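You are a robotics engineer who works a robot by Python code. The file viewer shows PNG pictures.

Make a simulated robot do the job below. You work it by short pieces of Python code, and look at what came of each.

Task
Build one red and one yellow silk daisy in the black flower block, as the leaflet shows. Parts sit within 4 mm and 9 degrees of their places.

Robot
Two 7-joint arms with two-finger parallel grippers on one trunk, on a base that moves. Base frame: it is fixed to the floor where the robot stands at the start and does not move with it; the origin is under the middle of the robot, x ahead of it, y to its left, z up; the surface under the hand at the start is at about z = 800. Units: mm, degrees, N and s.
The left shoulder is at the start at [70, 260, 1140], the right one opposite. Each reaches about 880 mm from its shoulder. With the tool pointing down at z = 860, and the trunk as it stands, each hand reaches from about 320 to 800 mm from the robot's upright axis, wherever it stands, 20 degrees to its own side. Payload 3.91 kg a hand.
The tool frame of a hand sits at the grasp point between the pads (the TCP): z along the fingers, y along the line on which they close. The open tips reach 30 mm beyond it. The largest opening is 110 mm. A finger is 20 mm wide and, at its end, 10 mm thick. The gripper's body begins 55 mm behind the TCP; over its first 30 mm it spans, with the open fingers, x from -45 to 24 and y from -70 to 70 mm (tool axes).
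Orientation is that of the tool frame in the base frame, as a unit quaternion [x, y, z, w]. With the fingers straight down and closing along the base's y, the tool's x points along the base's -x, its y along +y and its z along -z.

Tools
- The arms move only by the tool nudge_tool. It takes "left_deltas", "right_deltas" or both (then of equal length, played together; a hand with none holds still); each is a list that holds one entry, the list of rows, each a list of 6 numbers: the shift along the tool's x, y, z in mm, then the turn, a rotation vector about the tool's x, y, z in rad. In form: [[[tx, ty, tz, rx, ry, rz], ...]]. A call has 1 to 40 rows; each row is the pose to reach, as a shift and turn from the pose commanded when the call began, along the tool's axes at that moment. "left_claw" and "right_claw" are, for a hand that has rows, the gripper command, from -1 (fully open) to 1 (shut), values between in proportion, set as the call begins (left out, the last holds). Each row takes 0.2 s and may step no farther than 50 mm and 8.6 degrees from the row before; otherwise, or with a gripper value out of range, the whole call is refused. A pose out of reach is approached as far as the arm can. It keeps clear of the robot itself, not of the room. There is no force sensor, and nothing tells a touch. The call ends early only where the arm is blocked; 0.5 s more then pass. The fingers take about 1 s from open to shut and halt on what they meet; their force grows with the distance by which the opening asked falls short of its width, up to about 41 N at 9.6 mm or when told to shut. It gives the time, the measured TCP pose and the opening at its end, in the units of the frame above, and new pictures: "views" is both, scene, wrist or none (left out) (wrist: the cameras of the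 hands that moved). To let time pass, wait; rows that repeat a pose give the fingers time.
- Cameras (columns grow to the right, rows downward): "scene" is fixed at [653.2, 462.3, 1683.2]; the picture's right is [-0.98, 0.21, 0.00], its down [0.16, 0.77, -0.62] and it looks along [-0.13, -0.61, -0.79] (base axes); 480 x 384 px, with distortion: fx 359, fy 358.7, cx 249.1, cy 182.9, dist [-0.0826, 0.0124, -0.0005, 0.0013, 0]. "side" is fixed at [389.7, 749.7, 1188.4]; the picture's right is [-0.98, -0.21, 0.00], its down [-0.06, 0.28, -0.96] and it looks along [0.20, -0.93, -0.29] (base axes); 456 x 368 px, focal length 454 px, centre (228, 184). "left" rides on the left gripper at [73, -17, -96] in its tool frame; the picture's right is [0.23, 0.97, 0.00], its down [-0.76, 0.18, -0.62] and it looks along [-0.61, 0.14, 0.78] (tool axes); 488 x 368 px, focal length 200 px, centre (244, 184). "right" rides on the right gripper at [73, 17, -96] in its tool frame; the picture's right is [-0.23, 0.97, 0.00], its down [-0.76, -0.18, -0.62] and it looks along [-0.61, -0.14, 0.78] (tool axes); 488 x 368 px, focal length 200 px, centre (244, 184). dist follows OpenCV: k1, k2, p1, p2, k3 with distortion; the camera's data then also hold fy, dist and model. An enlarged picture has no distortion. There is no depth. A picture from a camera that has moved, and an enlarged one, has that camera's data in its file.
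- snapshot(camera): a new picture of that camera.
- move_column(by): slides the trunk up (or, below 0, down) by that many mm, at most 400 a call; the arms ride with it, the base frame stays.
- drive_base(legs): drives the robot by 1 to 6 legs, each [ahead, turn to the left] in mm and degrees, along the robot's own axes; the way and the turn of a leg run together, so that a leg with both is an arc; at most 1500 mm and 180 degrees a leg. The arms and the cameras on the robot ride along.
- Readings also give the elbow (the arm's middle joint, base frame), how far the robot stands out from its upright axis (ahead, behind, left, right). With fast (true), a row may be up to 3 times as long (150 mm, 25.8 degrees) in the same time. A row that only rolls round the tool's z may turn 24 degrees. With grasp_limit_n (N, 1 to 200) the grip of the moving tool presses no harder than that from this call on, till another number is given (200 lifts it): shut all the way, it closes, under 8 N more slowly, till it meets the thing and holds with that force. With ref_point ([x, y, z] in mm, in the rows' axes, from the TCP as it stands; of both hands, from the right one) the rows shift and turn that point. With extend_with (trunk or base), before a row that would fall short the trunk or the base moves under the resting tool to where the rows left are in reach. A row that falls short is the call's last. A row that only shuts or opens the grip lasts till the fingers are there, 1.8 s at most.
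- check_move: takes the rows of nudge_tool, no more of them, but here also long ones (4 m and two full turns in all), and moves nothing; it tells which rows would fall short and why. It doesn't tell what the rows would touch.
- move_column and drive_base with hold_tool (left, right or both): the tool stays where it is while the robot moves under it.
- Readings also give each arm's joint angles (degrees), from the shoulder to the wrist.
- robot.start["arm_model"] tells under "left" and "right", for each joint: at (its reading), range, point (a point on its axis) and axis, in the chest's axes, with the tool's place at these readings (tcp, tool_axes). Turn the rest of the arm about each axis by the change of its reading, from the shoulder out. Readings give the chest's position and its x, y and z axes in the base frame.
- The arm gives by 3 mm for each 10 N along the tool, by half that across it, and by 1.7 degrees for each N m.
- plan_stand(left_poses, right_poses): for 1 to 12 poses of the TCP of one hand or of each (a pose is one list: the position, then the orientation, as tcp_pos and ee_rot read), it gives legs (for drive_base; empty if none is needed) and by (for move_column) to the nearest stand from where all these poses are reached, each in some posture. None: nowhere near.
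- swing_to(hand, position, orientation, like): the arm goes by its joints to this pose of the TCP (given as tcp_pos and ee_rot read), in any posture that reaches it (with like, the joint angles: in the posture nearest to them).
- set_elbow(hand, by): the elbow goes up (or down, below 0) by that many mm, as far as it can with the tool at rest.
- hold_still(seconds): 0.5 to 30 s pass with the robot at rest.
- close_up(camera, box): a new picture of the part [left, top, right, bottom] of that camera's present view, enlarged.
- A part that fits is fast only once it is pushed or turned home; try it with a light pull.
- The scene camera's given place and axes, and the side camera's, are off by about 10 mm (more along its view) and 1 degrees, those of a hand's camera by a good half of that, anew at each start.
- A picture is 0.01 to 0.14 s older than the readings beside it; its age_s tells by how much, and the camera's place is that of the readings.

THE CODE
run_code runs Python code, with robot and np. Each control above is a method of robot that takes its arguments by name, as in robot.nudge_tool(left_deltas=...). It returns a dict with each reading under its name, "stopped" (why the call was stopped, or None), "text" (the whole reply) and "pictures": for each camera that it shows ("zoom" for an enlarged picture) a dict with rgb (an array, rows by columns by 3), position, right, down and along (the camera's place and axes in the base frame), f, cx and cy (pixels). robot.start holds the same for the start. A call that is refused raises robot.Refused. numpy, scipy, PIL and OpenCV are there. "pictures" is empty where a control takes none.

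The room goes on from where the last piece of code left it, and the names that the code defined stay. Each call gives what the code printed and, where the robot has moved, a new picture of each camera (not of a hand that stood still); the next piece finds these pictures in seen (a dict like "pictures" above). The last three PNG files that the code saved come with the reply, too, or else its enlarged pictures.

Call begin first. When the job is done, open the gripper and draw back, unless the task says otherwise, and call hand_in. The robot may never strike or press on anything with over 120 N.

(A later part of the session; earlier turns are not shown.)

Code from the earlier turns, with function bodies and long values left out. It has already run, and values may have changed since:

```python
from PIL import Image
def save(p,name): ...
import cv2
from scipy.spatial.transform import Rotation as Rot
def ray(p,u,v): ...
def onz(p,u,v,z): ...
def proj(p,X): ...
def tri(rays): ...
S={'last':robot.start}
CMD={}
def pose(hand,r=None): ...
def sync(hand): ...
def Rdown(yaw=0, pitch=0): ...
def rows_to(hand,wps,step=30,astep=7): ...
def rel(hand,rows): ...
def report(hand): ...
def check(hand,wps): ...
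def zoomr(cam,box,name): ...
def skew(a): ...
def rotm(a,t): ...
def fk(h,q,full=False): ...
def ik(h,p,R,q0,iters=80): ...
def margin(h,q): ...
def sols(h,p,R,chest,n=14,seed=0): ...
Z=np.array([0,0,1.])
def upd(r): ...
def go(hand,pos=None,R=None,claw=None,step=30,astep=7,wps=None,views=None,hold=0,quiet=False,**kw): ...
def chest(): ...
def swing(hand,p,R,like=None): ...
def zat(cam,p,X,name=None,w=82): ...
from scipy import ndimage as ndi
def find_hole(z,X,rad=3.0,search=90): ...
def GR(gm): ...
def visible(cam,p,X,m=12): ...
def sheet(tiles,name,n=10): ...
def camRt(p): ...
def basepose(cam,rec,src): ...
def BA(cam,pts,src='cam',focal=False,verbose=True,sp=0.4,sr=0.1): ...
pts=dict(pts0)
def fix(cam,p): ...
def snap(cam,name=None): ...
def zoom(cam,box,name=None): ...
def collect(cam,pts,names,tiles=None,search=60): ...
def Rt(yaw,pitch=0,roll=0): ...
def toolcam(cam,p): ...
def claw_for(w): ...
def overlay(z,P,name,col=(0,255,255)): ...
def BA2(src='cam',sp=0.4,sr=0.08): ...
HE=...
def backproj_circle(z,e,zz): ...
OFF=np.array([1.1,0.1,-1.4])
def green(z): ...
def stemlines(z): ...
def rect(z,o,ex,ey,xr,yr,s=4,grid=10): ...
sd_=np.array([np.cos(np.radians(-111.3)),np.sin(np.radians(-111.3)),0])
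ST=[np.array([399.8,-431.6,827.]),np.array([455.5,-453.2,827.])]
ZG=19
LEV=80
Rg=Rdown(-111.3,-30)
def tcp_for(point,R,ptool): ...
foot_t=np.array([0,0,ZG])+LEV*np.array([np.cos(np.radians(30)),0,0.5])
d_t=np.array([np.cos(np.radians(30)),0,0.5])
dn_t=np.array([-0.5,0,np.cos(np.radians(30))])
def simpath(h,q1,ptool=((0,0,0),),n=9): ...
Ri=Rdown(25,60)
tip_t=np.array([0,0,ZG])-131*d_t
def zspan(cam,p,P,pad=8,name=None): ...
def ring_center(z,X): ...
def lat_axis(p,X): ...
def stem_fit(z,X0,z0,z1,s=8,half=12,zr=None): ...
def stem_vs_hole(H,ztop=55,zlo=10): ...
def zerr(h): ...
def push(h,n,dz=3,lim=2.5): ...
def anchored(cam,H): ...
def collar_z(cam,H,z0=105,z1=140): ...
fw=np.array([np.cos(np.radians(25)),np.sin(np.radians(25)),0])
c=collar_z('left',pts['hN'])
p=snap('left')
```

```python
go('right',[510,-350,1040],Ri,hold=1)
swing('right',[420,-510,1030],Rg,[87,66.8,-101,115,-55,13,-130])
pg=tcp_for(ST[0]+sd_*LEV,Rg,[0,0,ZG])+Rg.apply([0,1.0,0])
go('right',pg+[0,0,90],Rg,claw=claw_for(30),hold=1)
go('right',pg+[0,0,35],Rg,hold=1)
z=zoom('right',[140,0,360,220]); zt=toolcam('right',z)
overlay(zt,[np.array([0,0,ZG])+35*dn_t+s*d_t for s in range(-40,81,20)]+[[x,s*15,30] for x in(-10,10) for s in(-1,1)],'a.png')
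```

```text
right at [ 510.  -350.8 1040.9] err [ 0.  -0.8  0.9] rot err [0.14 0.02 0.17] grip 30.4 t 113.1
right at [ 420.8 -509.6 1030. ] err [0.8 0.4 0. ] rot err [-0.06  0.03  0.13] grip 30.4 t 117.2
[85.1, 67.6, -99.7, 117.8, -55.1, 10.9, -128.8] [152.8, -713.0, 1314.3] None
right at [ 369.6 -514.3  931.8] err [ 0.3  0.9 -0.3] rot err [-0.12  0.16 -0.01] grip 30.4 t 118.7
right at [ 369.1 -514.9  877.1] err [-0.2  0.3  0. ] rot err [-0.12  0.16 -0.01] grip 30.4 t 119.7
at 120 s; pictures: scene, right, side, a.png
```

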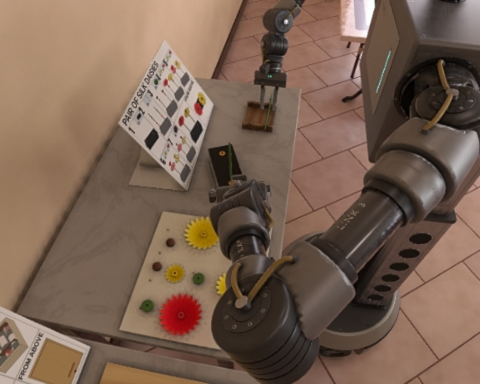

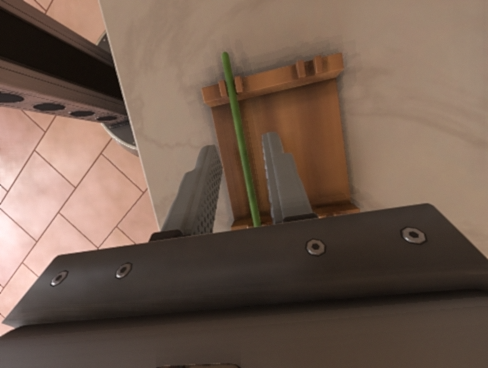

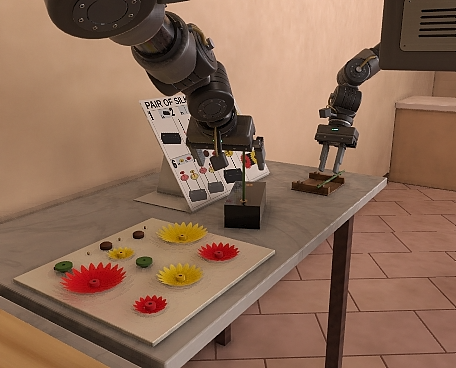

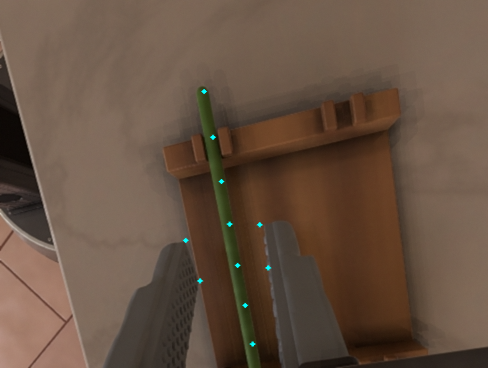

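```python
pg1=pg+Rg.apply([0,-0.3,0])
go('right',pg1,Rg,step=12,hold=1)
go('right',claw=claw_for(10),hold=3)
go('right',claw=1,hold=3)
go('right',pg1+[0,0,30],Rg,step=8)
go('right',pg1+[0,0,100],Rg,step=25)
go('right',[420,-530,1040],Rg,hold=1)
z=zoom('right',[140,0,360,220]); zt=toolcam('right',z)
overlay(zt,[np.array([0,0,ZG])+s*d_t for s in range(-40,81,20)],'b.png')
s=sols('right',[510,-370,1040],Ri,chest()); print(s, S['last']['right_joint angles'])
simpath('right',s[0][1],(foot_t,tip_t))
```

```text
right at [ 367.9 -514.   842.3] err [-1.1  1.1  0.2] rot err [-0.12  0.16 -0.01] grip 30.4 t 120.8
right at [ 368.  -514.   842.1] err [-1.   1.1  0. ] rot err [-0.12  0.16 -0.01] grip 8.8 t 122.0
right at [ 368.1 -514.   841.9] err [-0.9  1.1 -0.2] rot err [-0.12  0.16 -0.01] grip 4.8 t 123.4
right at [ 369.2 -514.2  873. ] err [0.2 0.9 0.9] rot err [-0.12  0.16 -0.01] grip 4.8 t 124.6
right at [ 369.9 -516.   941.7] err [ 0.9 -0.9 -0.4] rot err [-0.05  0.07 -0.02] grip 4.8 t 125.6
right at [ 419.9 -531.1 1038.8] err [-0.1 -1.1 -1.2] rot err [-0.05  0.07 -0.02] grip 4.8 t 127.1
[(11, array([ 35.,  55., -61., 133., -20., -38.,  68.]), array([ 151., -664., 1146.])), (11, array([ 21.,  47., -38., 133., -37., -38.,  68.]), array([ 133., -628., 1092.]))] [86.5, 68.9, -98.9, 115.3, -57.5, 14.1, -131.3]
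0.0 [array([ 453., -446., 1022.]), array([ 377., -643., 1023.])] elbow [ 148. -715. 1320.]
0.12 [array([ 500., -436., 1013.]), array([ 358., -592., 1010.])] elbow [ 158. -712. 1303.]
0.25 [array([ 538., -433., 1007.]), array([ 348., -526., 1004.])] elbow [ 165. -709. 1283.]
0.38 [array([ 563., -435., 1000.]), array([ 353., -452., 1011.])] elbow [ 170. -705. 1262.]
0.5 [array([ 574., -437.,  990.]), array([ 375., -383., 1032.])] elbow [ 172. -699. 1240.]
0.62 [array([ 572., -435.,  977.]), array([ 411., -332., 1067.])] elbow [ 172. -693. 1217.]
0.75 [array([ 559., -423.,  963.]), array([ 456., -311., 1109.])] elbow [ 168. -685. 1193.]
0.88 [array([ 543., -400.,  954.]), array([ 498., -324., 1146.])] elbow [ 161. -675. 1170.]
1.0 [array([ 530., -369.,  954.]), array([ 528., -368., 1165.])] elbow [ 151. -665. 1148.]
at 127 s; pictures: scene, right, side, b.png
```

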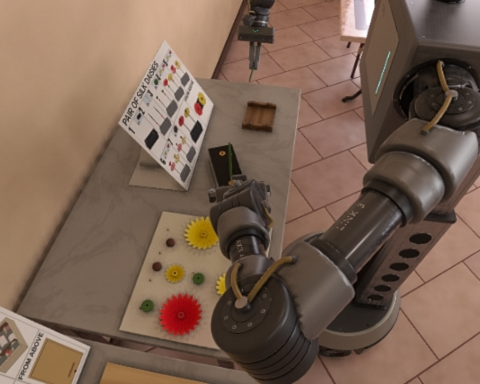

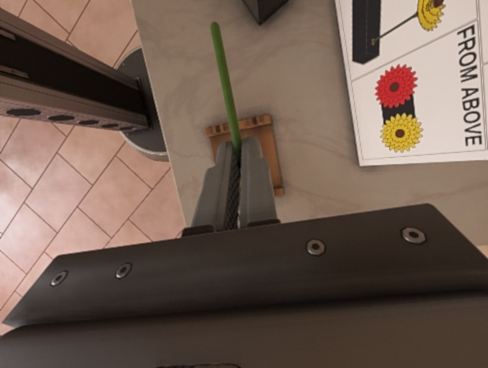

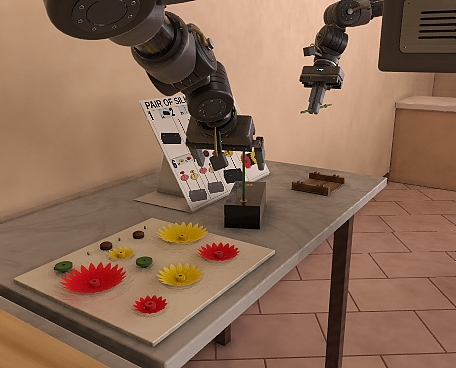

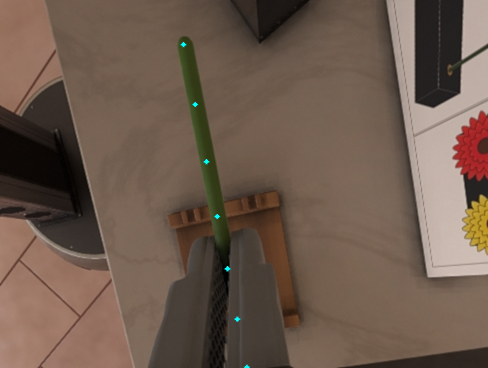

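```python
swing('right',[510,-370,1040],Ri,[33,53,-58,133,-21,-38,68])
go('right',tcp_for(pts['hF']+[0,0,30],Ri,foot_t),Ri,hold=1)
go('left',[615,-95,985],Rdown(-100,40),hold=1)
go('right',tcp_for(pts['hF']+[0,0,6],Ri,foot_t)+[0.5,0.7,0],Ri,step=12,hold=2)
off,lean=stem_vs_hole(pts['hF'])
```

```text
right at [ 509.8 -370.1 1039.8] err [-0.2 -0.1 -0.2] rot err [-0.3  -0.08  0.04] grip 4.8 t 131.9
[32.8, 54.0, -58.8, 132.9, -21.7, -37.5, 67.2] [148.0, -660.0, 1141.7] None
right at [ 553.5 -324.3  974.8] err [0.5 0.3 0.5] rot err [-0.36 -0.09  0.14] grip 4.8 t 133.2
left at [614.1 -94.6 985.4] err [-0.9  0.4  0.4] rot err [-0.13 -0.17 -0.21] grip 109.8 t 134.4
right at [ 552.7 -323.4  949.6] err [-0.8  0.5 -0.7] rot err [-0.36 -0.09  0.14] grip 4.8 t 135.4
right ring (array([ 1.15, -0.3 ,  0.  ]), np.float64(8.54)) ex [ 0.29 -0.96  0.  ] off at hole 0.19 lean -0.47 deg, width 5.88
left ring (array([1.18, 2.68, 0.  ]), np.float64(8.52)) ex [-0.99  0.17  0.  ] off at hole 0.36 lean -0.05 deg, width 4.88
offset xy [-0.42 -0.33] lean deg [0.14 0.53]
at 135 s; pictures: scene, right, left, side, a.png
```

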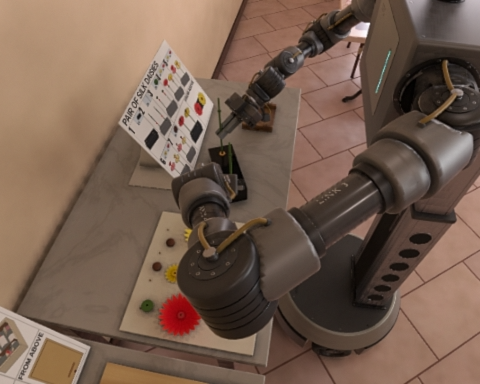

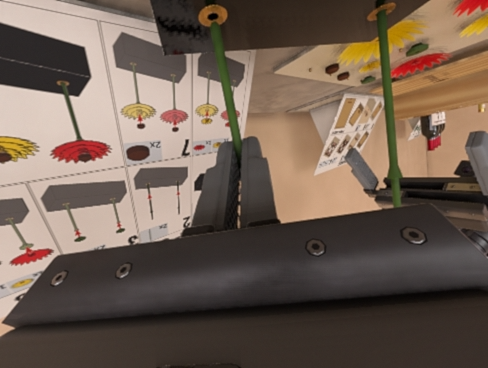

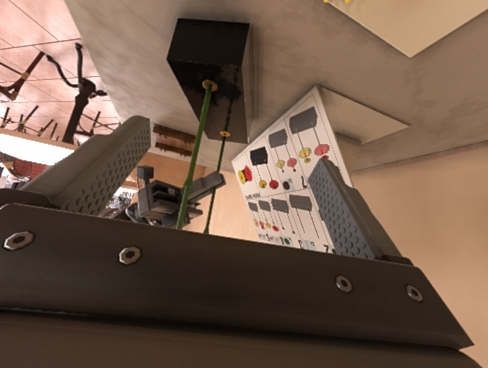

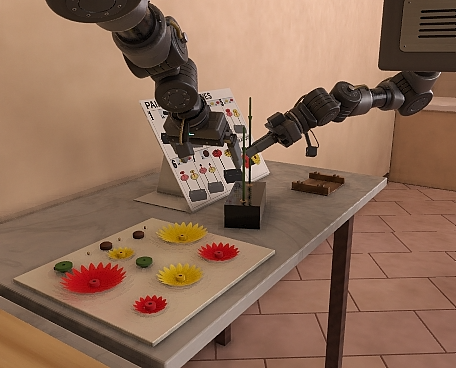

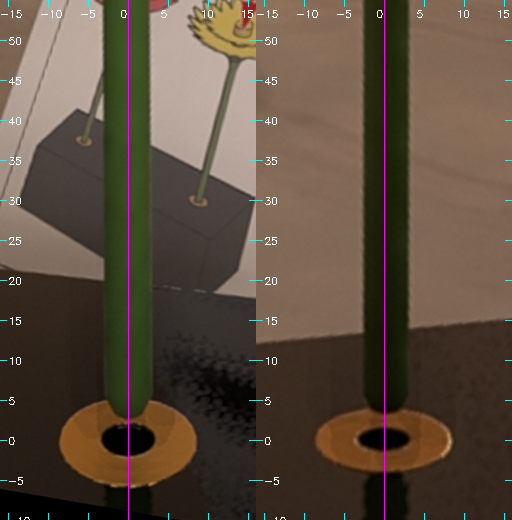

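```python
dR=Rot.from_rotvec([np.radians(0.4),-np.radians(0.1),0]); p0,R0=CMD['right']; ft=p0+R0.apply(foot_t)
R1=dR*R0; go('right',ft-np.r_[off,2.5]-R1.apply(foot_t),R1,hold=2)
off,lean=stem_vs_hole(pts['hF'])
if np.hypot(*off)<0.7:
    go('right',CMD['right'][0]-np.r_[off,3],hold=1)
    push('right',3,lim=2)
    off,lean=stem_vs_hole(pts['hF'],45,5)
```

```text
right at [ 554.1 -324.6  947.4] err [ 0.4 -0.4 -0.3] rot err [-0.2  -0.13  0.16] grip 4.8 t 136.1
right ring (array([ 0.76, -1.01,  0.  ]), np.float64(8.44)) ex [ 0.3  -0.96  0.  ] off at hole -0.10 lean 0.12 deg, width 5.75
left ring (array([1.34, 2.8 , 0.  ]), np.float64(8.56)) ex [-0.99  0.17  0.  ] off at hole -0.48 lean 0.01 deg, width 4.88
offset xy [0.53 0.27] lean deg [-0.03 -0.13]
right at [ 552.8 -324.7  944. ] err [-0.4 -0.2 -0.7] rot err [-0.2  -0.13  0.16] grip 4.8 t 136.8
right at [ 554.3 -325.8  942.7] err [ 1.1 -1.3  1. ] rot err [-0.2  -0.13  0.16] grip 4.8 t 137.4
right at [ 553.3 -324.3  938.4] err [ 0.1  0.2 -0.3] rot err [-0.3  -0.15  0.11] grip 4.8 t 137.8
right at [ 552.  -324.1  935.3] err [-1.2  0.4 -0.4] rot err [-0.26 -0.15  0.26] grip 4.8 t 138.3
right ring (array([0.97, 0.12, 0.  ]), np.float64(8.46)) ex [ 0.29 -0.96  0.  ] off at hole -0.28 lean -0.04 deg, width 5.88
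left ring (array([1.29, 2.83, 0.  ]), np.float64(8.64)) ex [-0.99  0.17  0.  ] off at hole 0.49 lean -0.05 deg, width 4.88
offset xy [-0.47  0.15] lean deg [0.06 0.06]
at 138 s; pictures: scene, right, side, a.png
```

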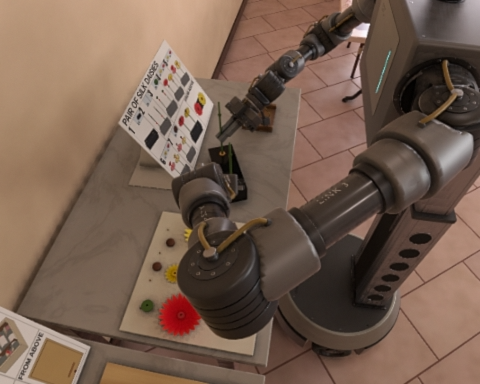

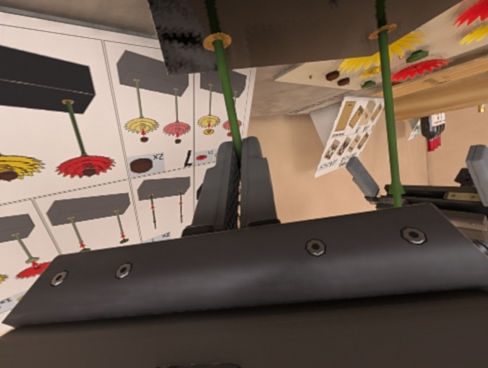

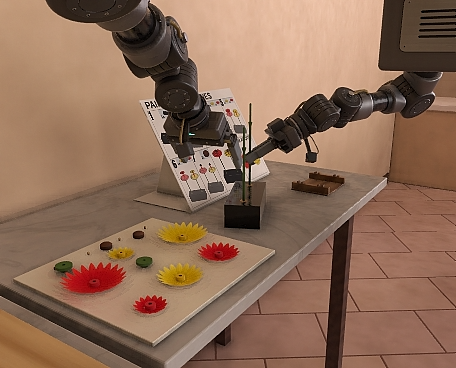

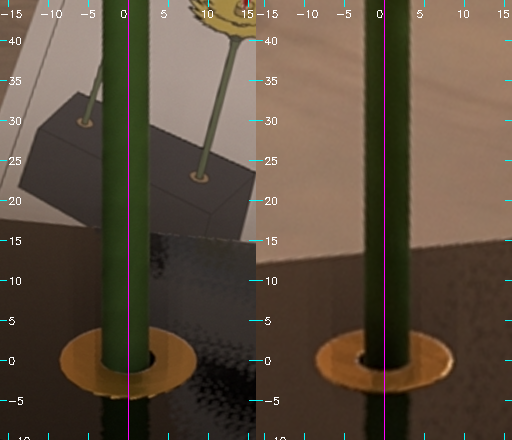

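```python
go('right',CMD['right'][0]+[0.3,0,-3],hold=1)
push('right',15,lim=3.5)
print(collar_z('left',pts['hF'])[:2]); save(zoom('left',[170,90,290,240]),'a.png')
```

```text
right at [ 553.1 -324.7  932.3] err [-0.4 -0.2 -0.4] rot err [-0.16 -0.12  0.31] grip 4.8 t 138.9
right at [ 553.5 -325.3  928.4] err [ 0.  -0.8 -1.3] rot err [-0.1  -0.11  0.22] grip 4.8 t 139.4
right at [ 553.  -324.2  927.3] err [-0.5  0.3  0.6] rot err [-0.13 -0.01  0.23] grip 4.8 t 140.0
right at [ 553.6 -323.9  923.5] err [ 0.1  0.6 -0.2] rot err [-0.2  -0.13  0.16] grip 4.8 t 140.5
right at [ 554.  -324.8  921.4] err [ 0.5 -0.3  0.7] rot err [-0.14  0.04  0.21] grip 4.8 t 141.1
right at [ 554.7 -325.4  917.7] err [ 1.2 -0.9 -0. ] rot err [-0.13 -0.01  0.23] grip 4.8 t 141.6
right at [ 553.8 -324.3  915.1] err [0.3 0.2 0.4] rot err [-0.13 -0.01  0.23] grip 4.8 t 142.2
right at [ 554.1 -324.2  911.8] err [0.6 0.3 0.1] rot err [-0.2  -0.13  0.16] grip 4.8 t 142.8
right at [ 553.2 -325.4  907.9] err [-0.3 -0.9 -0.8] rot err [-0.14 -0.12  0.07] grip 4.8 t 143.3
right at [ 554.5 -323.5  906.8] err [1.  1.  1.1] rot err [-0.23  0.02  0.15] grip 4.8 t 143.9
right at [ 552.7 -324.1  902. ] err [-0.8  0.4 -0.7] rot err [-0.2  -0.13  0.16] grip 4.8 t 144.4
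right at [ 554.5 -323.7  899.6] err [ 1.   0.8 -0.1] rot err [-0.35 -0.11 -0.07] grip 4.8 t 145.0
right at [ 552.3 -323.8  898.8] err [-1.2  0.7  2.1] rot err [-0.24 -0.24  0.25] grip 4.8 t 145.6
right at [ 551.9 -323.7  898.7] err [-1.6  0.8  5. ] rot err [-0.3  -0.42  0.2 ] grip 4.8 t 146.0
(np.float64(122.4), array([ 0.35,  0.12, -0.38]))
at 146 s; pictures: scene, right, side, a.png
```

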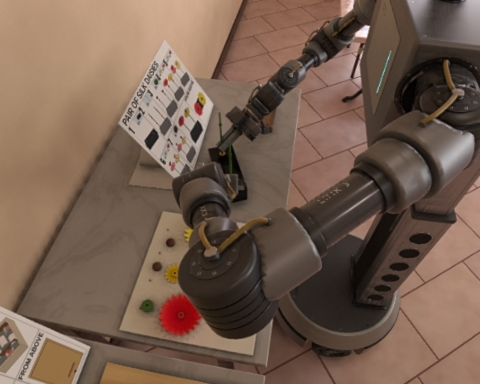

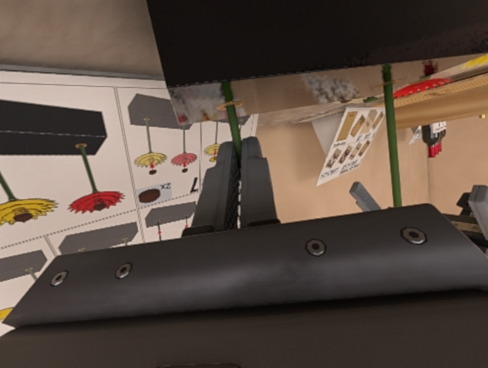

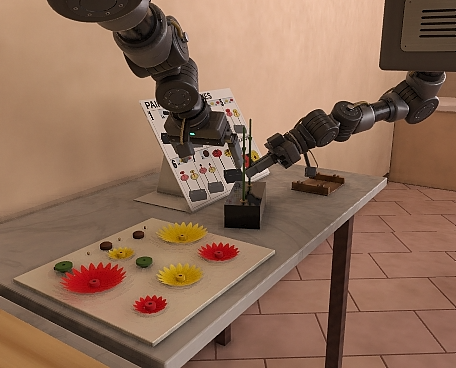

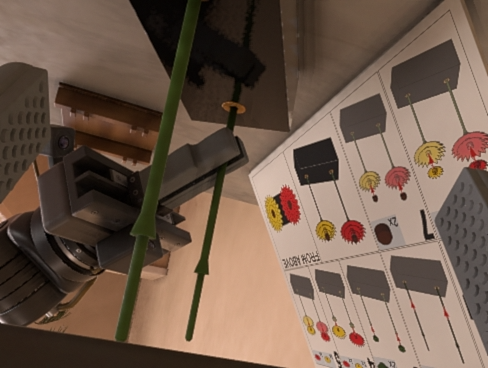

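```python
go('right',CMD['right'][0]-Z*2,hold=1); print(collar_z('left',pts['hF'])[:2])
go('right',CMD['right'][0]+Z*6,step=3,hold=1)
go('right',claw=claw_for(30),hold=4)
go('right',CMD['right'][0]-fw*45+Z*20,step=15)
print(collar_z('left',pts['hF'])[:2])
go('right',[480,-350,980],Ri,claw=-1,hold=1)
def obs_pose(H,yaw,pitch,dist,cz):
    R=Rdown(yaw,pitch); c=np.array([H[0],H[1],cz])-dist*np.array([np.cos(np.radians(yaw)),np.sin(np.radians(yaw)),0]); return c-R.apply(HE['right'][0]),R
for H in('hN','hF'):
    for yaw,pitch in[(10,75),(30,75),(45,75)]:
        p_,R_=obs_pose(pts[H],yaw,pitch,215,975); print(H,yaw,pitch,p_.round(0),sols('right',p_,R_,chest(),6)[:1])
for H in('hN','hF'):
    for zz in(1000,1090): print(H,zz,sols('left',[*pts[H][:2],zz],Rdown(-80),chest(),6)[:1])
```

```text
right at [ 551.8 -323.7  898.6] err [-1.7  0.8  6.9] rot err [-0.17 -0.55  0.26] grip 4.8 t 146.5
(np.float64(122.3), array([ 0.28,  0.16, -0.44]))
right at [ 552.4 -323.6  898.9] err [-1.1  0.9  1.2] rot err [-0.28 -0.25  0.09] grip 4.8 t 147.2
right at [ 553.2 -325.   897.3] err [-0.3 -0.5 -0.4] rot err [-0.08  0.26  0.29] grip 30.5 t 148.8
right at [ 512.1 -343.   917.8] err [-0.6  0.5  0.1] rot err [-0.08  0.26  0.29] grip 30.5 t 150.0
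(np.float64(122.5), array([ 0.32, -0.19,  0.29]))
right at [ 480.3 -350.6  980.4] err [ 0.3 -0.6  0.4] rot err [ 0.09  0.06 -0.01] grip 109.6 t 151.1
hN 10 75 [ 454. -232. 1016.] [(9, array([-11.,  19., -58., 135.,  36., -35., -14.]), array([  29., -412.,  975.]))]
hN 30 75 [ 473. -266. 1016.] [(12, array([ 12.,  42., -63., 132.,   9., -29.,  28.]), array([ 101., -583., 1049.]))]
hN 45 75 [ 495. -286. 1016.] [(20, array([ 23.,  48., -61., 124., -11., -12.,  44.]), array([ 138., -625., 1092.]))]
hF 10 75 [ 462. -356. 1016.] [(9, array([ -0.,  45., -56., 135.,  29., -32.,  18.]), array([  42., -575., 1050.]))]
hF 30 75 [ 481. -389. 1016.] [(18, array([ 17.,  60., -60., 126.,   4., -11.,  45.]), array([  78., -659., 1139.]))]
hF 45 75 [ 502. -409. 1016.] [(30, array([ 27.,  60., -58., 114., -12.,  10.,  49.]), array([ 108., -671., 1157.]))]
hN 1000 [(13, array([  93.,    2., -109.,  102.,  -71.,   -1.,  129.]), array([ 641.,   10., 1345.]))]
hN 1090 [(15, array([ 106.,    3., -108.,  108.,  -69.,   10.,  134.]), array([ 631.,   18., 1432.]))]
hF 1000 [(8, array([  89.,  -15., -106.,   69.,  -75.,    5.,  115.]), array([ 581.,  -90., 1326.]))]
hF 1090 [(8, array([ 103.,  -15., -108.,   76.,  -73.,   18.,  121.]), array([ 576.,  -84., 1411.]))]
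at 151 s; pictures: scene, right, side, 404_zoom.png, 409_zoom.png, 410_zoom.png
```

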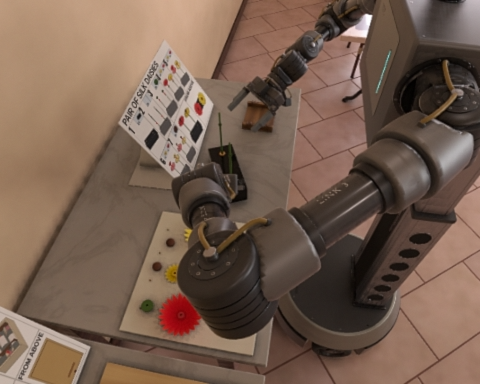

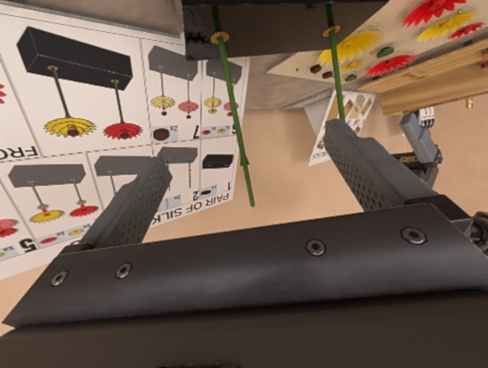

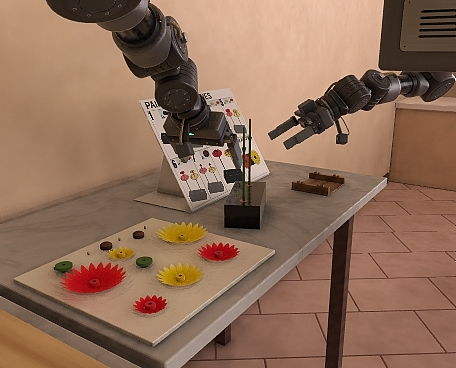

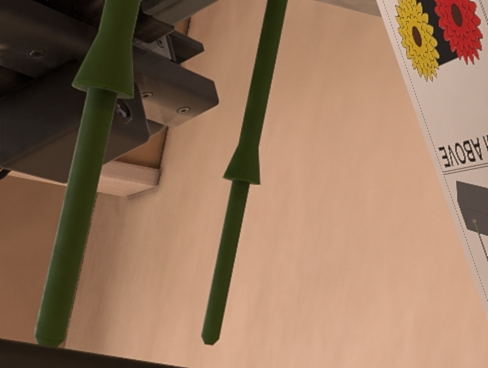

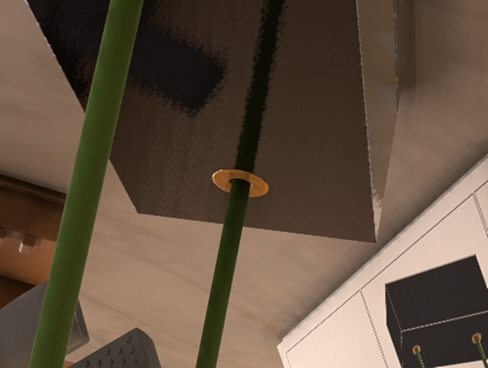

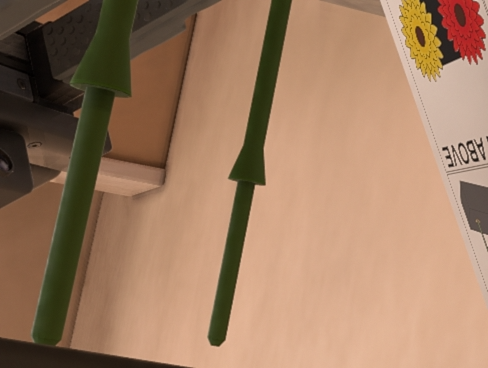

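```python
go('left',wps=[([620,0,1000],Rdown(-90,20)),([640,100,960],Rdown(-50,20)),([640,90,890],Rdown(-30,40))],hold=1)
p=snap('left')
pts['b1']=np.array([757,-55,818.]);pts['b2']=np.array([798,10,818.])
ims=[]
for n in('g1','yS','b2','rL'):
    X=pts[n]; z=zspan('left',p,[X-Z*5],pad=30); ims.append(rect(z,X,lat_axis(z,X),Z,(-30,30),(-25,15),8,5)); print(n,np.degrees(np.arctan2(p['position'][2]-X[2],np.hypot(*(p['position']-X)[:2]))))
Image.fromarray(np.vstack([np.hstack(ims[:2]),np.hstack(ims[2:])])).save('a.png')
```

```text
left at [639.2  90.5 890. ] err [-0.8  0.5  0. ] rot err [0.13 0.02 0.19] grip 109.8 t 154.7
g1 29.844383445372802
yS 23.117671578590347
b2 19.00472282998272
rL 25.469806670189378
at 155 s; pictures: scene, left, side, a.png
```

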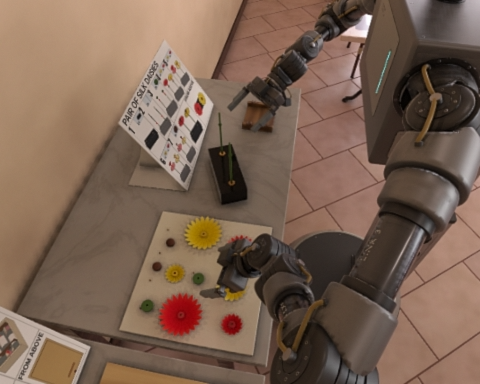

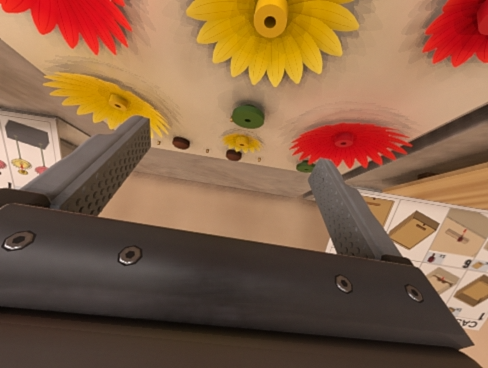

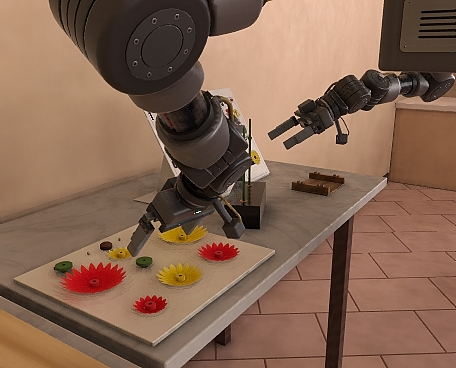

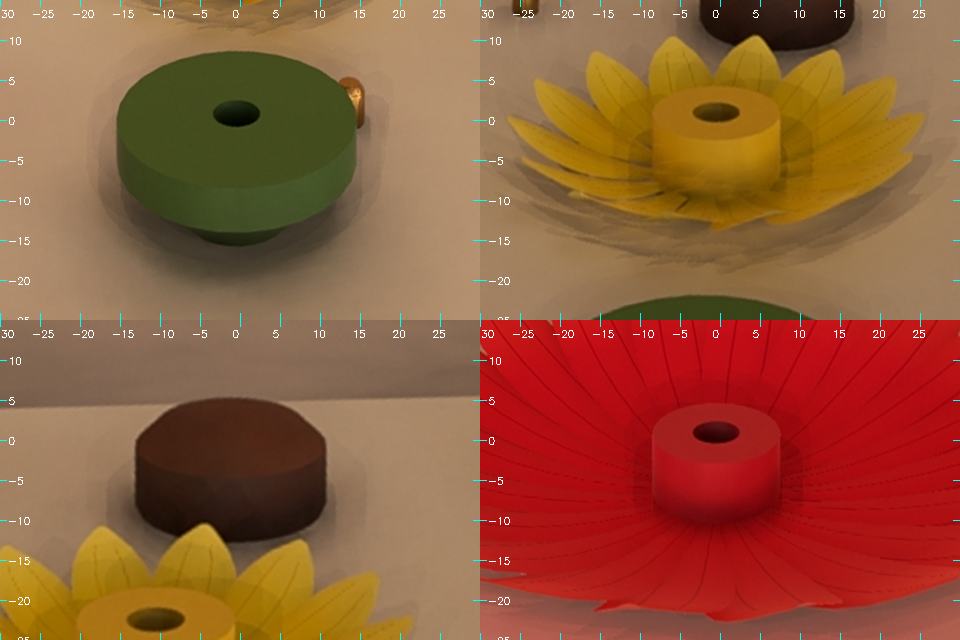

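```python
def hole_in_tool(ztool,name=None,rad=2.9,guess=(0,0)):
    p=snap('left'); X=np.array([guess[0],guess[1],ztool]); z=zat('left',toolcam('left',p),X); zt=toolcam('left',z)
    f=find_hole(zt,X,rad,search=70)
    if f is None:
        if name: save(z,name)
        return None
    c,e=f; ctr,d=backproj_circle(zt,e,ztool)
    if name:
        im=z['rgb'].copy(); cv2.ellipse(im,e,(0,255,255),1); u,v=proj(zt,[0,0,ztool]); cv2.drawMarker(im,(int(u),int(v)),(255,0,255),0,8); Image.fromarray(im).save(name)
    print('hole in tool',ctr.round(2),'z',round(ztool,1),'d',round(d,2)); return np.r_[ctr,ztool]
def hover(n,yaw,opening,gap=12):
    R=Rdown(yaw); X=pts[n]; p0=CMD['left'][0]
    go('left',wps=[([p0[0],p0[1],max(p0[2],930)],CMD['left'][1]),([X[0],X[1],930],R)],claw=claw_for(opening),quiet=True)
    go('left',tcp_for(X,R,[0,0,30+gap]),R,step=20,hold=2)
def ztool_of(X): 
    p,R=pose('left'); return R.inv().apply(np.array(X)+OFF-p)[2]
hover('g1',-50,38)
h=hole_in_tool(42,'a.png'); print(ztool_of(pts['g1']))
```

```text
left at [694.7  68.8 860.7] err [-0.1  0.5 -0.8] rot err [ 0.2   0.16 -0.05] grip 38.2 t 158.3
hole in tool [0.27 0.17] z 42 d 5.89
41.20891531132618
at 158 s; pictures: scene, left, side, a.png
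```

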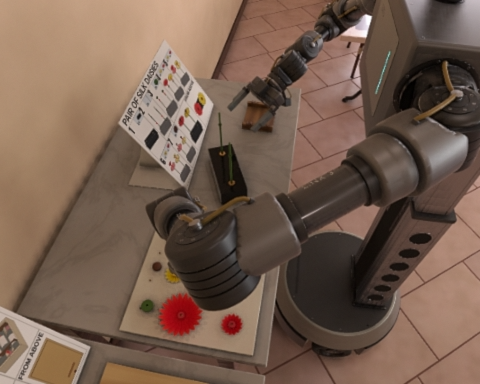

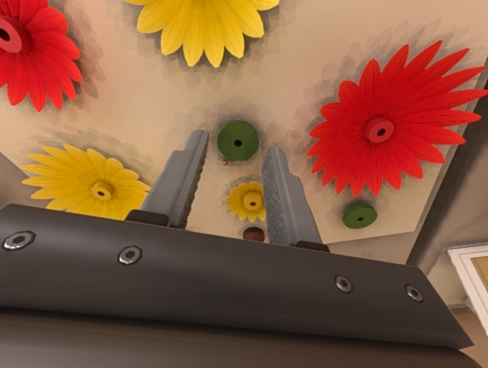

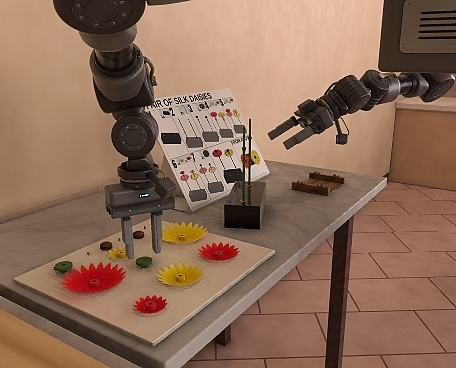

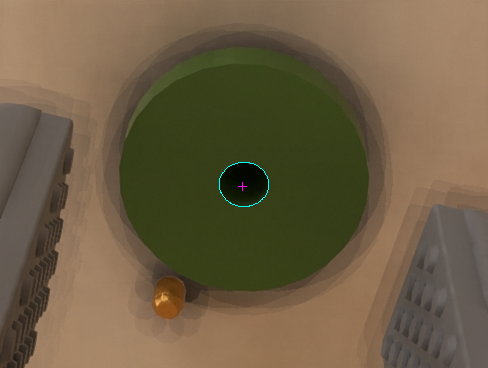

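```python
def grab(h,zt,force=20,lift=True):
    p0,R=CMD['left']; go('left',p0+R.apply([h[0],h[1],h[2]-zt]),R,step=7,hold=2)
    hole_in_tool(zt,'a.png')
    go('left',claw=1,hold=6,grasp_limit_n=force)
    hole_in_tool(zt)
    if lift:
        p0=CMD['left'][0]; go('left',p0+Z*12,step=4); go('left',p0+Z*60,step=20,hold=1)
        return hole_in_tool(zt,'b.png')
hh=grab(h,23)
zoom('side',[110,200,190,265],'c.png')
```

```text
left at [696.1  69.4 842.7] err [1.4 0.8 0.2] rot err [ 0.2   0.16 -0.05] grip 38.2 t 159.4
hole in tool [-0.3  -0.64] z 23 d 5.93
left at [696.4  69.3 842.7] err [1.7 0.7 0.2] rot err [ 0.2   0.16 -0.05] grip 29.5 t 161.6
hole in tool [-0.15 -0.04] z 23 d 5.9
left at [695.6  69.1 854.5] err [0.9 0.5 0. ] rot err [ 0.05  0.1  -0.05] grip 29.5 t 162.5
left at [694.7  69.3 902.4] err [-0.   0.7 -0.1] rot err [ 0.2   0.16 -0.05] grip 29.5 t 163.5
hole in tool [-0.13 -0.04] z 23 d 5.91
at 164 s; pictures: scene, left, side, a.png, b.png, c.png
```

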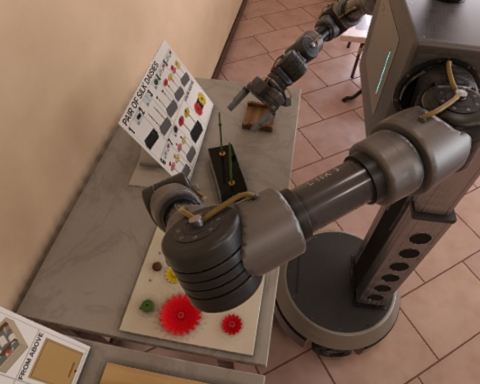

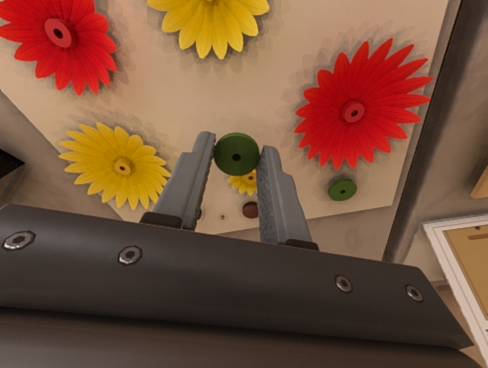

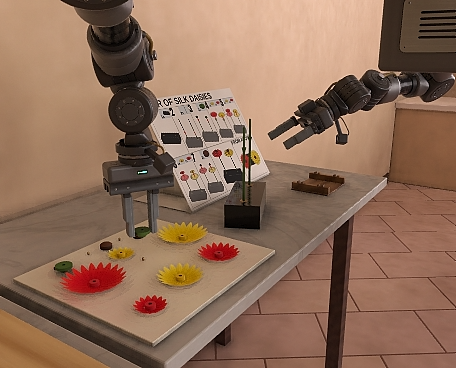

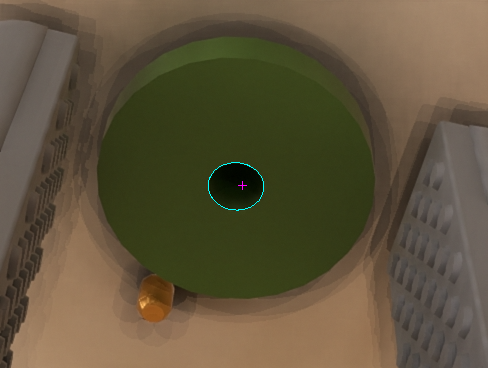

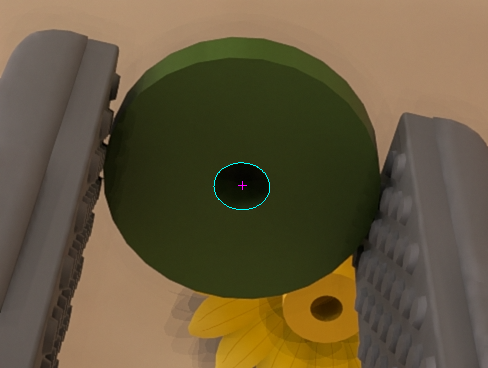

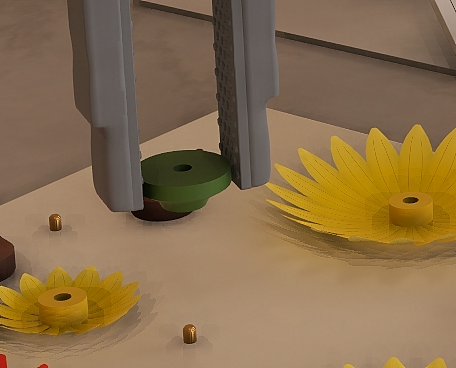

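```python
TIP={n:pts[n]+Z*166 for n in('hN','hF')}
RL=Rdown(-75)
p_,R_=obs_pose(pts['hF'],20,70,225,985); print(p_); go('right',p_,R_,hold=1)
wps=[([660,20,1100],RL),([pts['hF'][0]+1,pts['hF'][1],1095],RL)]
check('left',wps+[([pts['hF'][0],pts['hF'][1],1005],RL)])
```

```text
[ 463.43491661 -375.58099921 1016.30604265]
right at [ 464.  -376.1 1015.7] err [ 0.6 -0.5 -0.6] rot err [-0.21  0.23  0.12] grip 109.6 t 164.6
every row is in reach
at 165 s; pictures: scene, right, side
```

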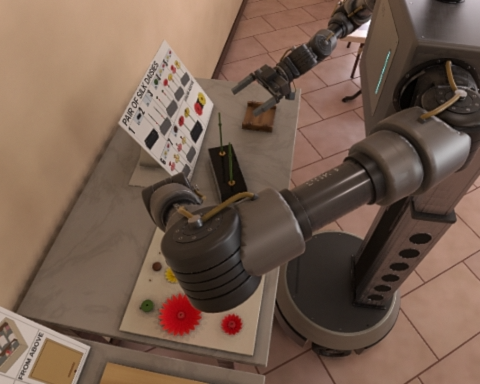

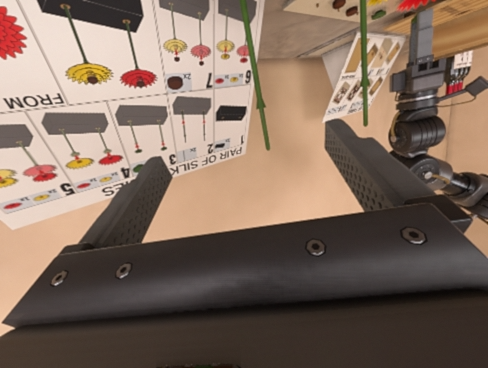

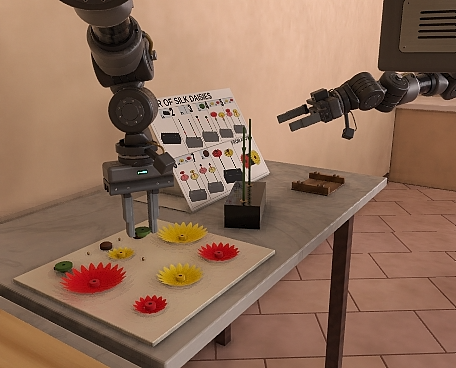

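```python
go('left',wps=[([690,60,1000],Rdown(-60))]+wps,hold=2)
def views3(X,zr=(-50,60),half=30,s=5,cams=('right','side','left'),name='a.png'):
    ims=[];zs={}
    for cam in cams:
        p=snap(cam); ex=lat_axis(p,X); z=zspan(cam,p,[X+Z*zr[0]+ex*half,X+Z*zr[1]-ex*half,X+Z*zr[0]-ex*half,X+Z*zr[1]+ex*half],pad=1); zs[cam]=z
        ims.append(rect(z,X,ex,Z,(-half,half),zr,s,10))
    Image.fromarray(np.hstack(ims)).save(name); return zs
zs=views3(TIP['hF']); print(S['last']['left_joint angles'])
```

```text
left at [ 568.8 -317.3 1095.1] err [1.  0.4 0.1] rot err [0.   0.   0.11] grip 29.5 t 169.2
[104.9, -14.5, -108.9, 76.3, -71.1, 19.4, 126.8]
at 169 s; pictures: scene, left, side, a.png
```

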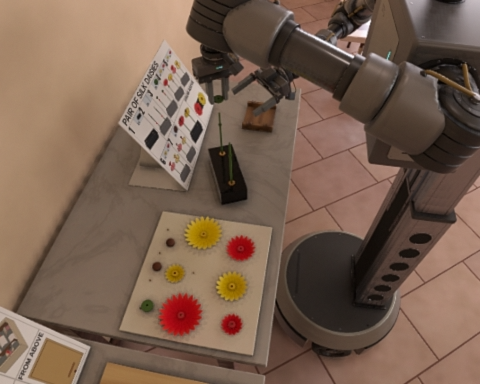

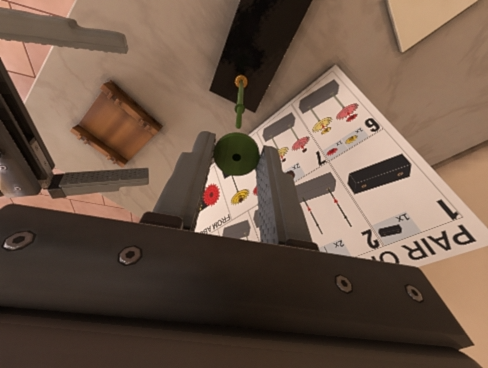

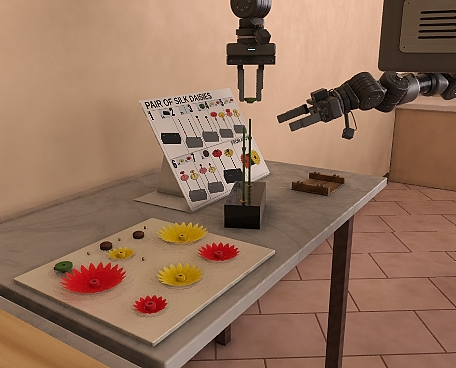

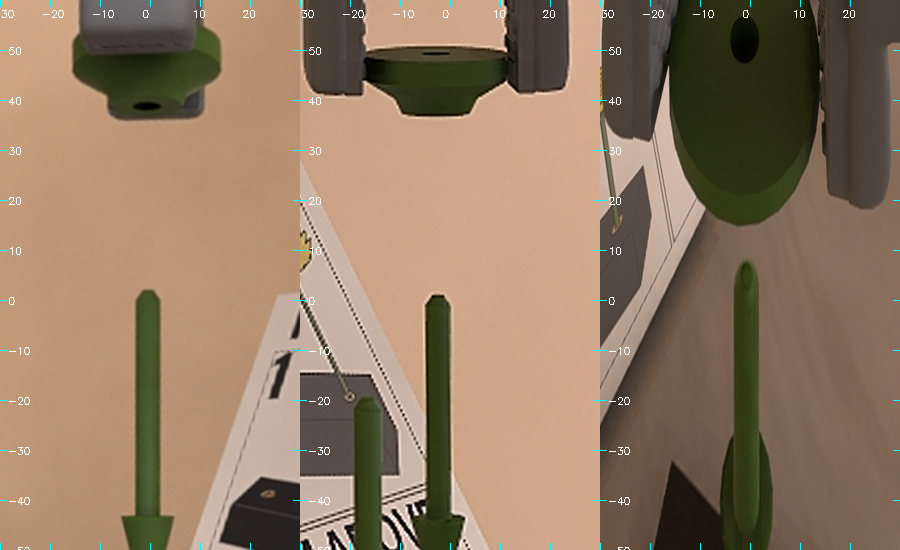

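```python
TIP={n:pts[n]+Z*168 for n in('hN','hF')}
def edge_center(im,s,half,ztop,band,rr,c0=0,cw=4):
    a=int((ztop-band[1])*s); b_=int((ztop-band[0])*s); f=np.log(im[a:b_].astype(float)+12)
    g=np.sqrt((np.gradient(ndi.gaussian_filter1d(f,0.12*s,axis=1),axis=1).mean(0)**2).sum(1)); xs=(np.arange(im.shape[1])+.5)/s-half
    best=max((np.sqrt(np.interp(c-r,xs,g)*np.interp(c+r,xs,g)),c,r) for c in np.arange(c0-cw,c0+cw,0.04) for r in np.arange(rr[0],rr[1],0.05))
    return best[1],best[2]
def align(X,pband,prr,sband=(-10,-3),cams=('right','side'),zr=(-16,22),half=18,s=12,name='a.png'):
    ims=[];A=[];bb=[]
    for cam in cams:
        p=snap(cam); ex=lat_axis(p,X); z=zspan(cam,p,[X+Z*zr[0]+ex*half,X+Z*zr[1]-ex*half,X+Z*zr[0]-ex*half,X+Z*zr[1]+ex*half],pad=1)
        im=rect(z,X,ex,Z,(-half,half),zr,s,0)
        sb=sband[cam] if isinstance(sband,dict) else sband; pb=pband[cam] if isinstance(pband,dict) else pband; pr=prr[cam] if isinstance(prr,dict) else prr
        cs,rs=edge_center(im,s,half,zr[1],sb,(2.2,2.8),0,6); cp,rp=edge_center(im,s,half,zr[1],pb,pr,cs,3.5)
        print(cam,'ex',ex[:2].round(2),'spike %.2f r %.2f part %.2f r %.2f diff %.2f'%(cs,rs,cp,rp,cp-cs)); A.append(ex[:2]); bb.append(cp-cs)
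        im=rect(z,X,ex,Z,(-half,half),zr,s,5)
        for c,r,bd in((cs,rs,sb),(cp,rp,pb)):
            for x in(c-r,c,c+r): cv2.line(im,(int((x+half)*s),int((zr[1]-bd[0])*s)),(int((x+half)*s),int((zr[1]-bd[1])*s)),(0,255,255),1)
        ims.append(im)
    Image.fromarray(np.hstack(ims)).save(name)
    off=np.linalg.lstsq(np.array(A),np.array(bb),rcond=None)[0]; print('part - spike',off.round(2)); return off
go('left',CMD['left'][0]-Z*32.5,step=12,hold=2)
off=align(TIP['hF'],(11.5,14),(14.3,15.7))
```

```text
left at [ 569.4 -315.8 1061.2] err [ 1.6  1.9 -1.3] rot err [0.   0.   0.11] grip 29.5 t 170.4
right ex [ 0.35 -0.94] spike 0.48 r 2.45 part 0.18 r 14.80 diff -0.30
side ex [-0.99 -0.16] spike -2.40 r 2.40 part -1.10 r 15.30 diff 1.30
part - spike [-1.29 -0.16]
at 170 s; pictures: scene, left, side, a.png
```

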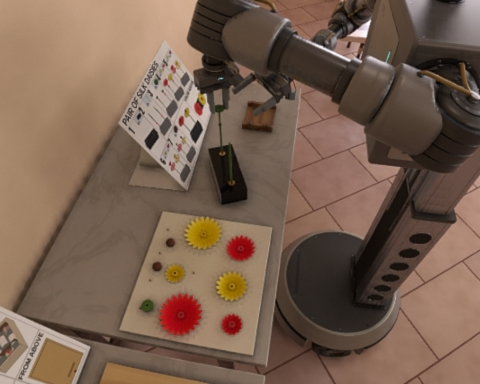

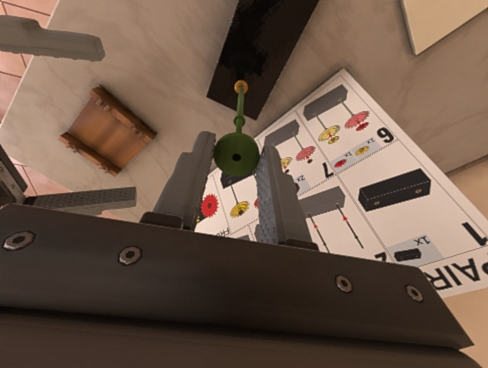

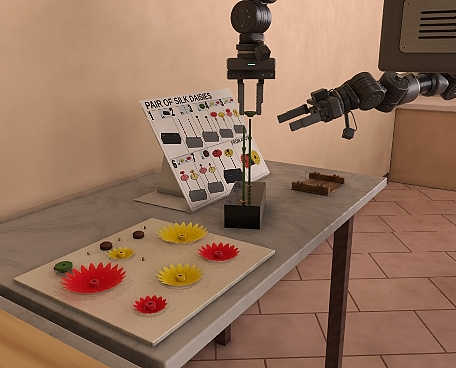

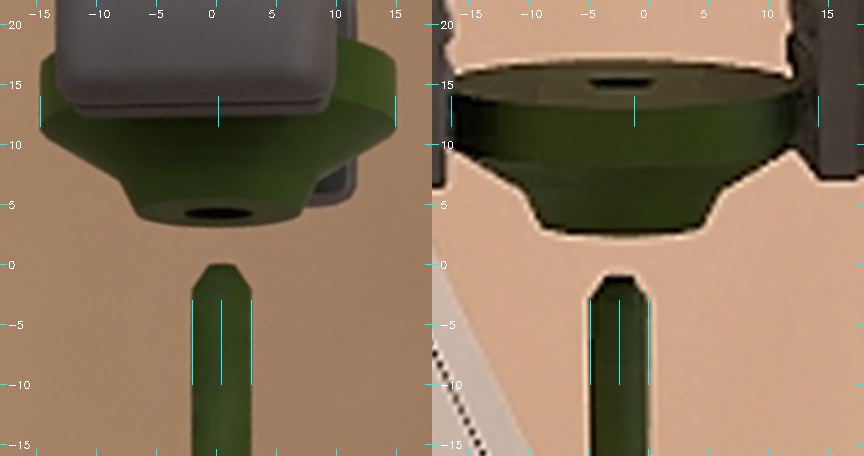

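```python
push('left',4,dz=3,lim=2.2)
zs=views3(TIP['hF'],zr=(-25,20),half=20,s=8,cams=('right','side'))
```

```text
left at [ 568.3 -317.9 1060.1] err [ 0.5 -0.2  0.6] rot err [0.07 0.09 0.11] grip 29.5 t 171.0
left at [ 567.2 -318.2 1056.2] err [-0.6 -0.5 -0.3] rot err [0.16 0.02 0.11] grip 29.5 t 171.5
left at [ 568.5 -318.7 1053.4] err [ 0.7 -1.  -0.1] rot err [0.16 0.02 0.11] grip 29.5 t 172.0
left at [ 569.1 -318.3 1049.8] err [ 1.3 -0.6 -0.7] rot err [0.07 0.09 0.11] grip 29.5 t 172.6
at 173 s; pictures: scene, left, side, a.png
```

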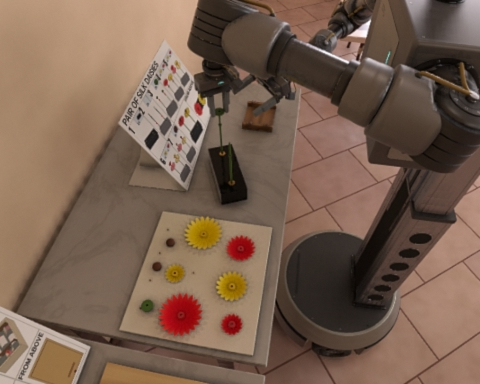

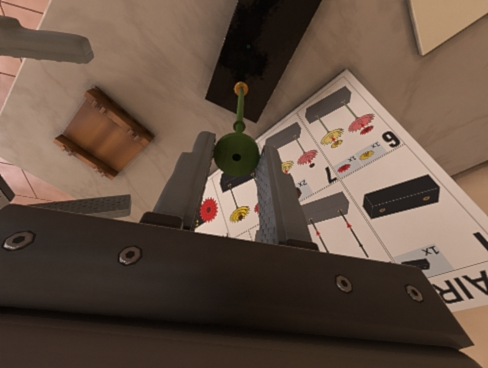

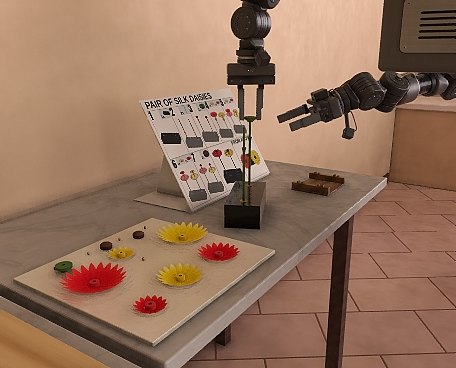

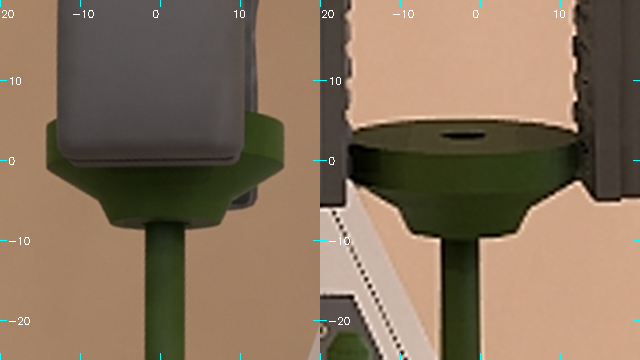

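```python
push('left',8,dz=4,lim=2.2)
push('left',6,dz=1.5,lim=2.2)
zs=views3(TIP['hF'],zr=(-62,5),half=25,s=7,cams=('right','side'))
```

```text
left at [ 568.6 -318.1 1046.2] err [ 0.8 -0.4 -0.3] rot err [0.07 0.09 0.11] grip 29.5 t 173.2
left at [ 567.5 -318.6 1042. ] err [-0.3 -0.9 -0.5] rot err [0.   0.   0.11] grip 29.5 t 173.7
left at [ 567.  -318.5 1038.9] err [-0.8 -0.8  0.4] rot err [0.07 0.09 0.11] grip 29.5 t 174.3
left at [ 566.7 -319.2 1033.4] err [-1.1 -1.5 -1.1] rot err [0.07 0.09 0.11] grip 29.5 t 174.9
left at [ 567.9 -317.  1030.4] err [ 0.1  0.7 -0.1] rot err [0.16 0.02 0.11] grip 29.5 t 175.5
left at [ 567.9 -317.7 1025.3] err [ 0.1  0.  -1.2] rot err [0.16 0.02 0.11] grip 29.5 t 176.1
left at [ 568.3 -317.5 1022.2] err [ 0.5  0.2 -0.3] rot err [0.16 0.02 0.11] grip 29.5 t 176.6
left at [ 567.5 -317.7 1017.1] err [-0.3  0.  -1.4] rot err [0.07 0.09 0.11] grip 29.5 t 177.1
left at [ 567.7 -318.5 1017. ] err [-0.1 -0.8  0. ] rot err [0.07 0.09 0.11] grip 29.5 t 177.6
left at [ 568.2 -317.8 1016. ] err [ 0.4 -0.1  0.5] rot err [0.   0.   0.11] grip 29.5 t 178.3
left at [ 568.2 -317.4 1014. ] err [0.4 0.3 0. ] rot err [0.07 0.09 0.11] grip 29.5 t 178.8
left at [ 569.  -317.7 1012.5] err [1.2 0.  0. ] rot err [0.   0.   0.11] grip 29.5 t 179.3
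left at [ 568.9 -317.9 1012.4] err [ 1.1 -0.2  1.4] rot err [0.   0.   0.11] grip 29.5 t 179.8
left at [ 566.3 -318.5 1012.1] err [-1.5 -0.8  2.6] rot err [0.   0.   0.11] grip 29.5 t 180.3
at 180 s; pictures: scene, left, side, a.png
```

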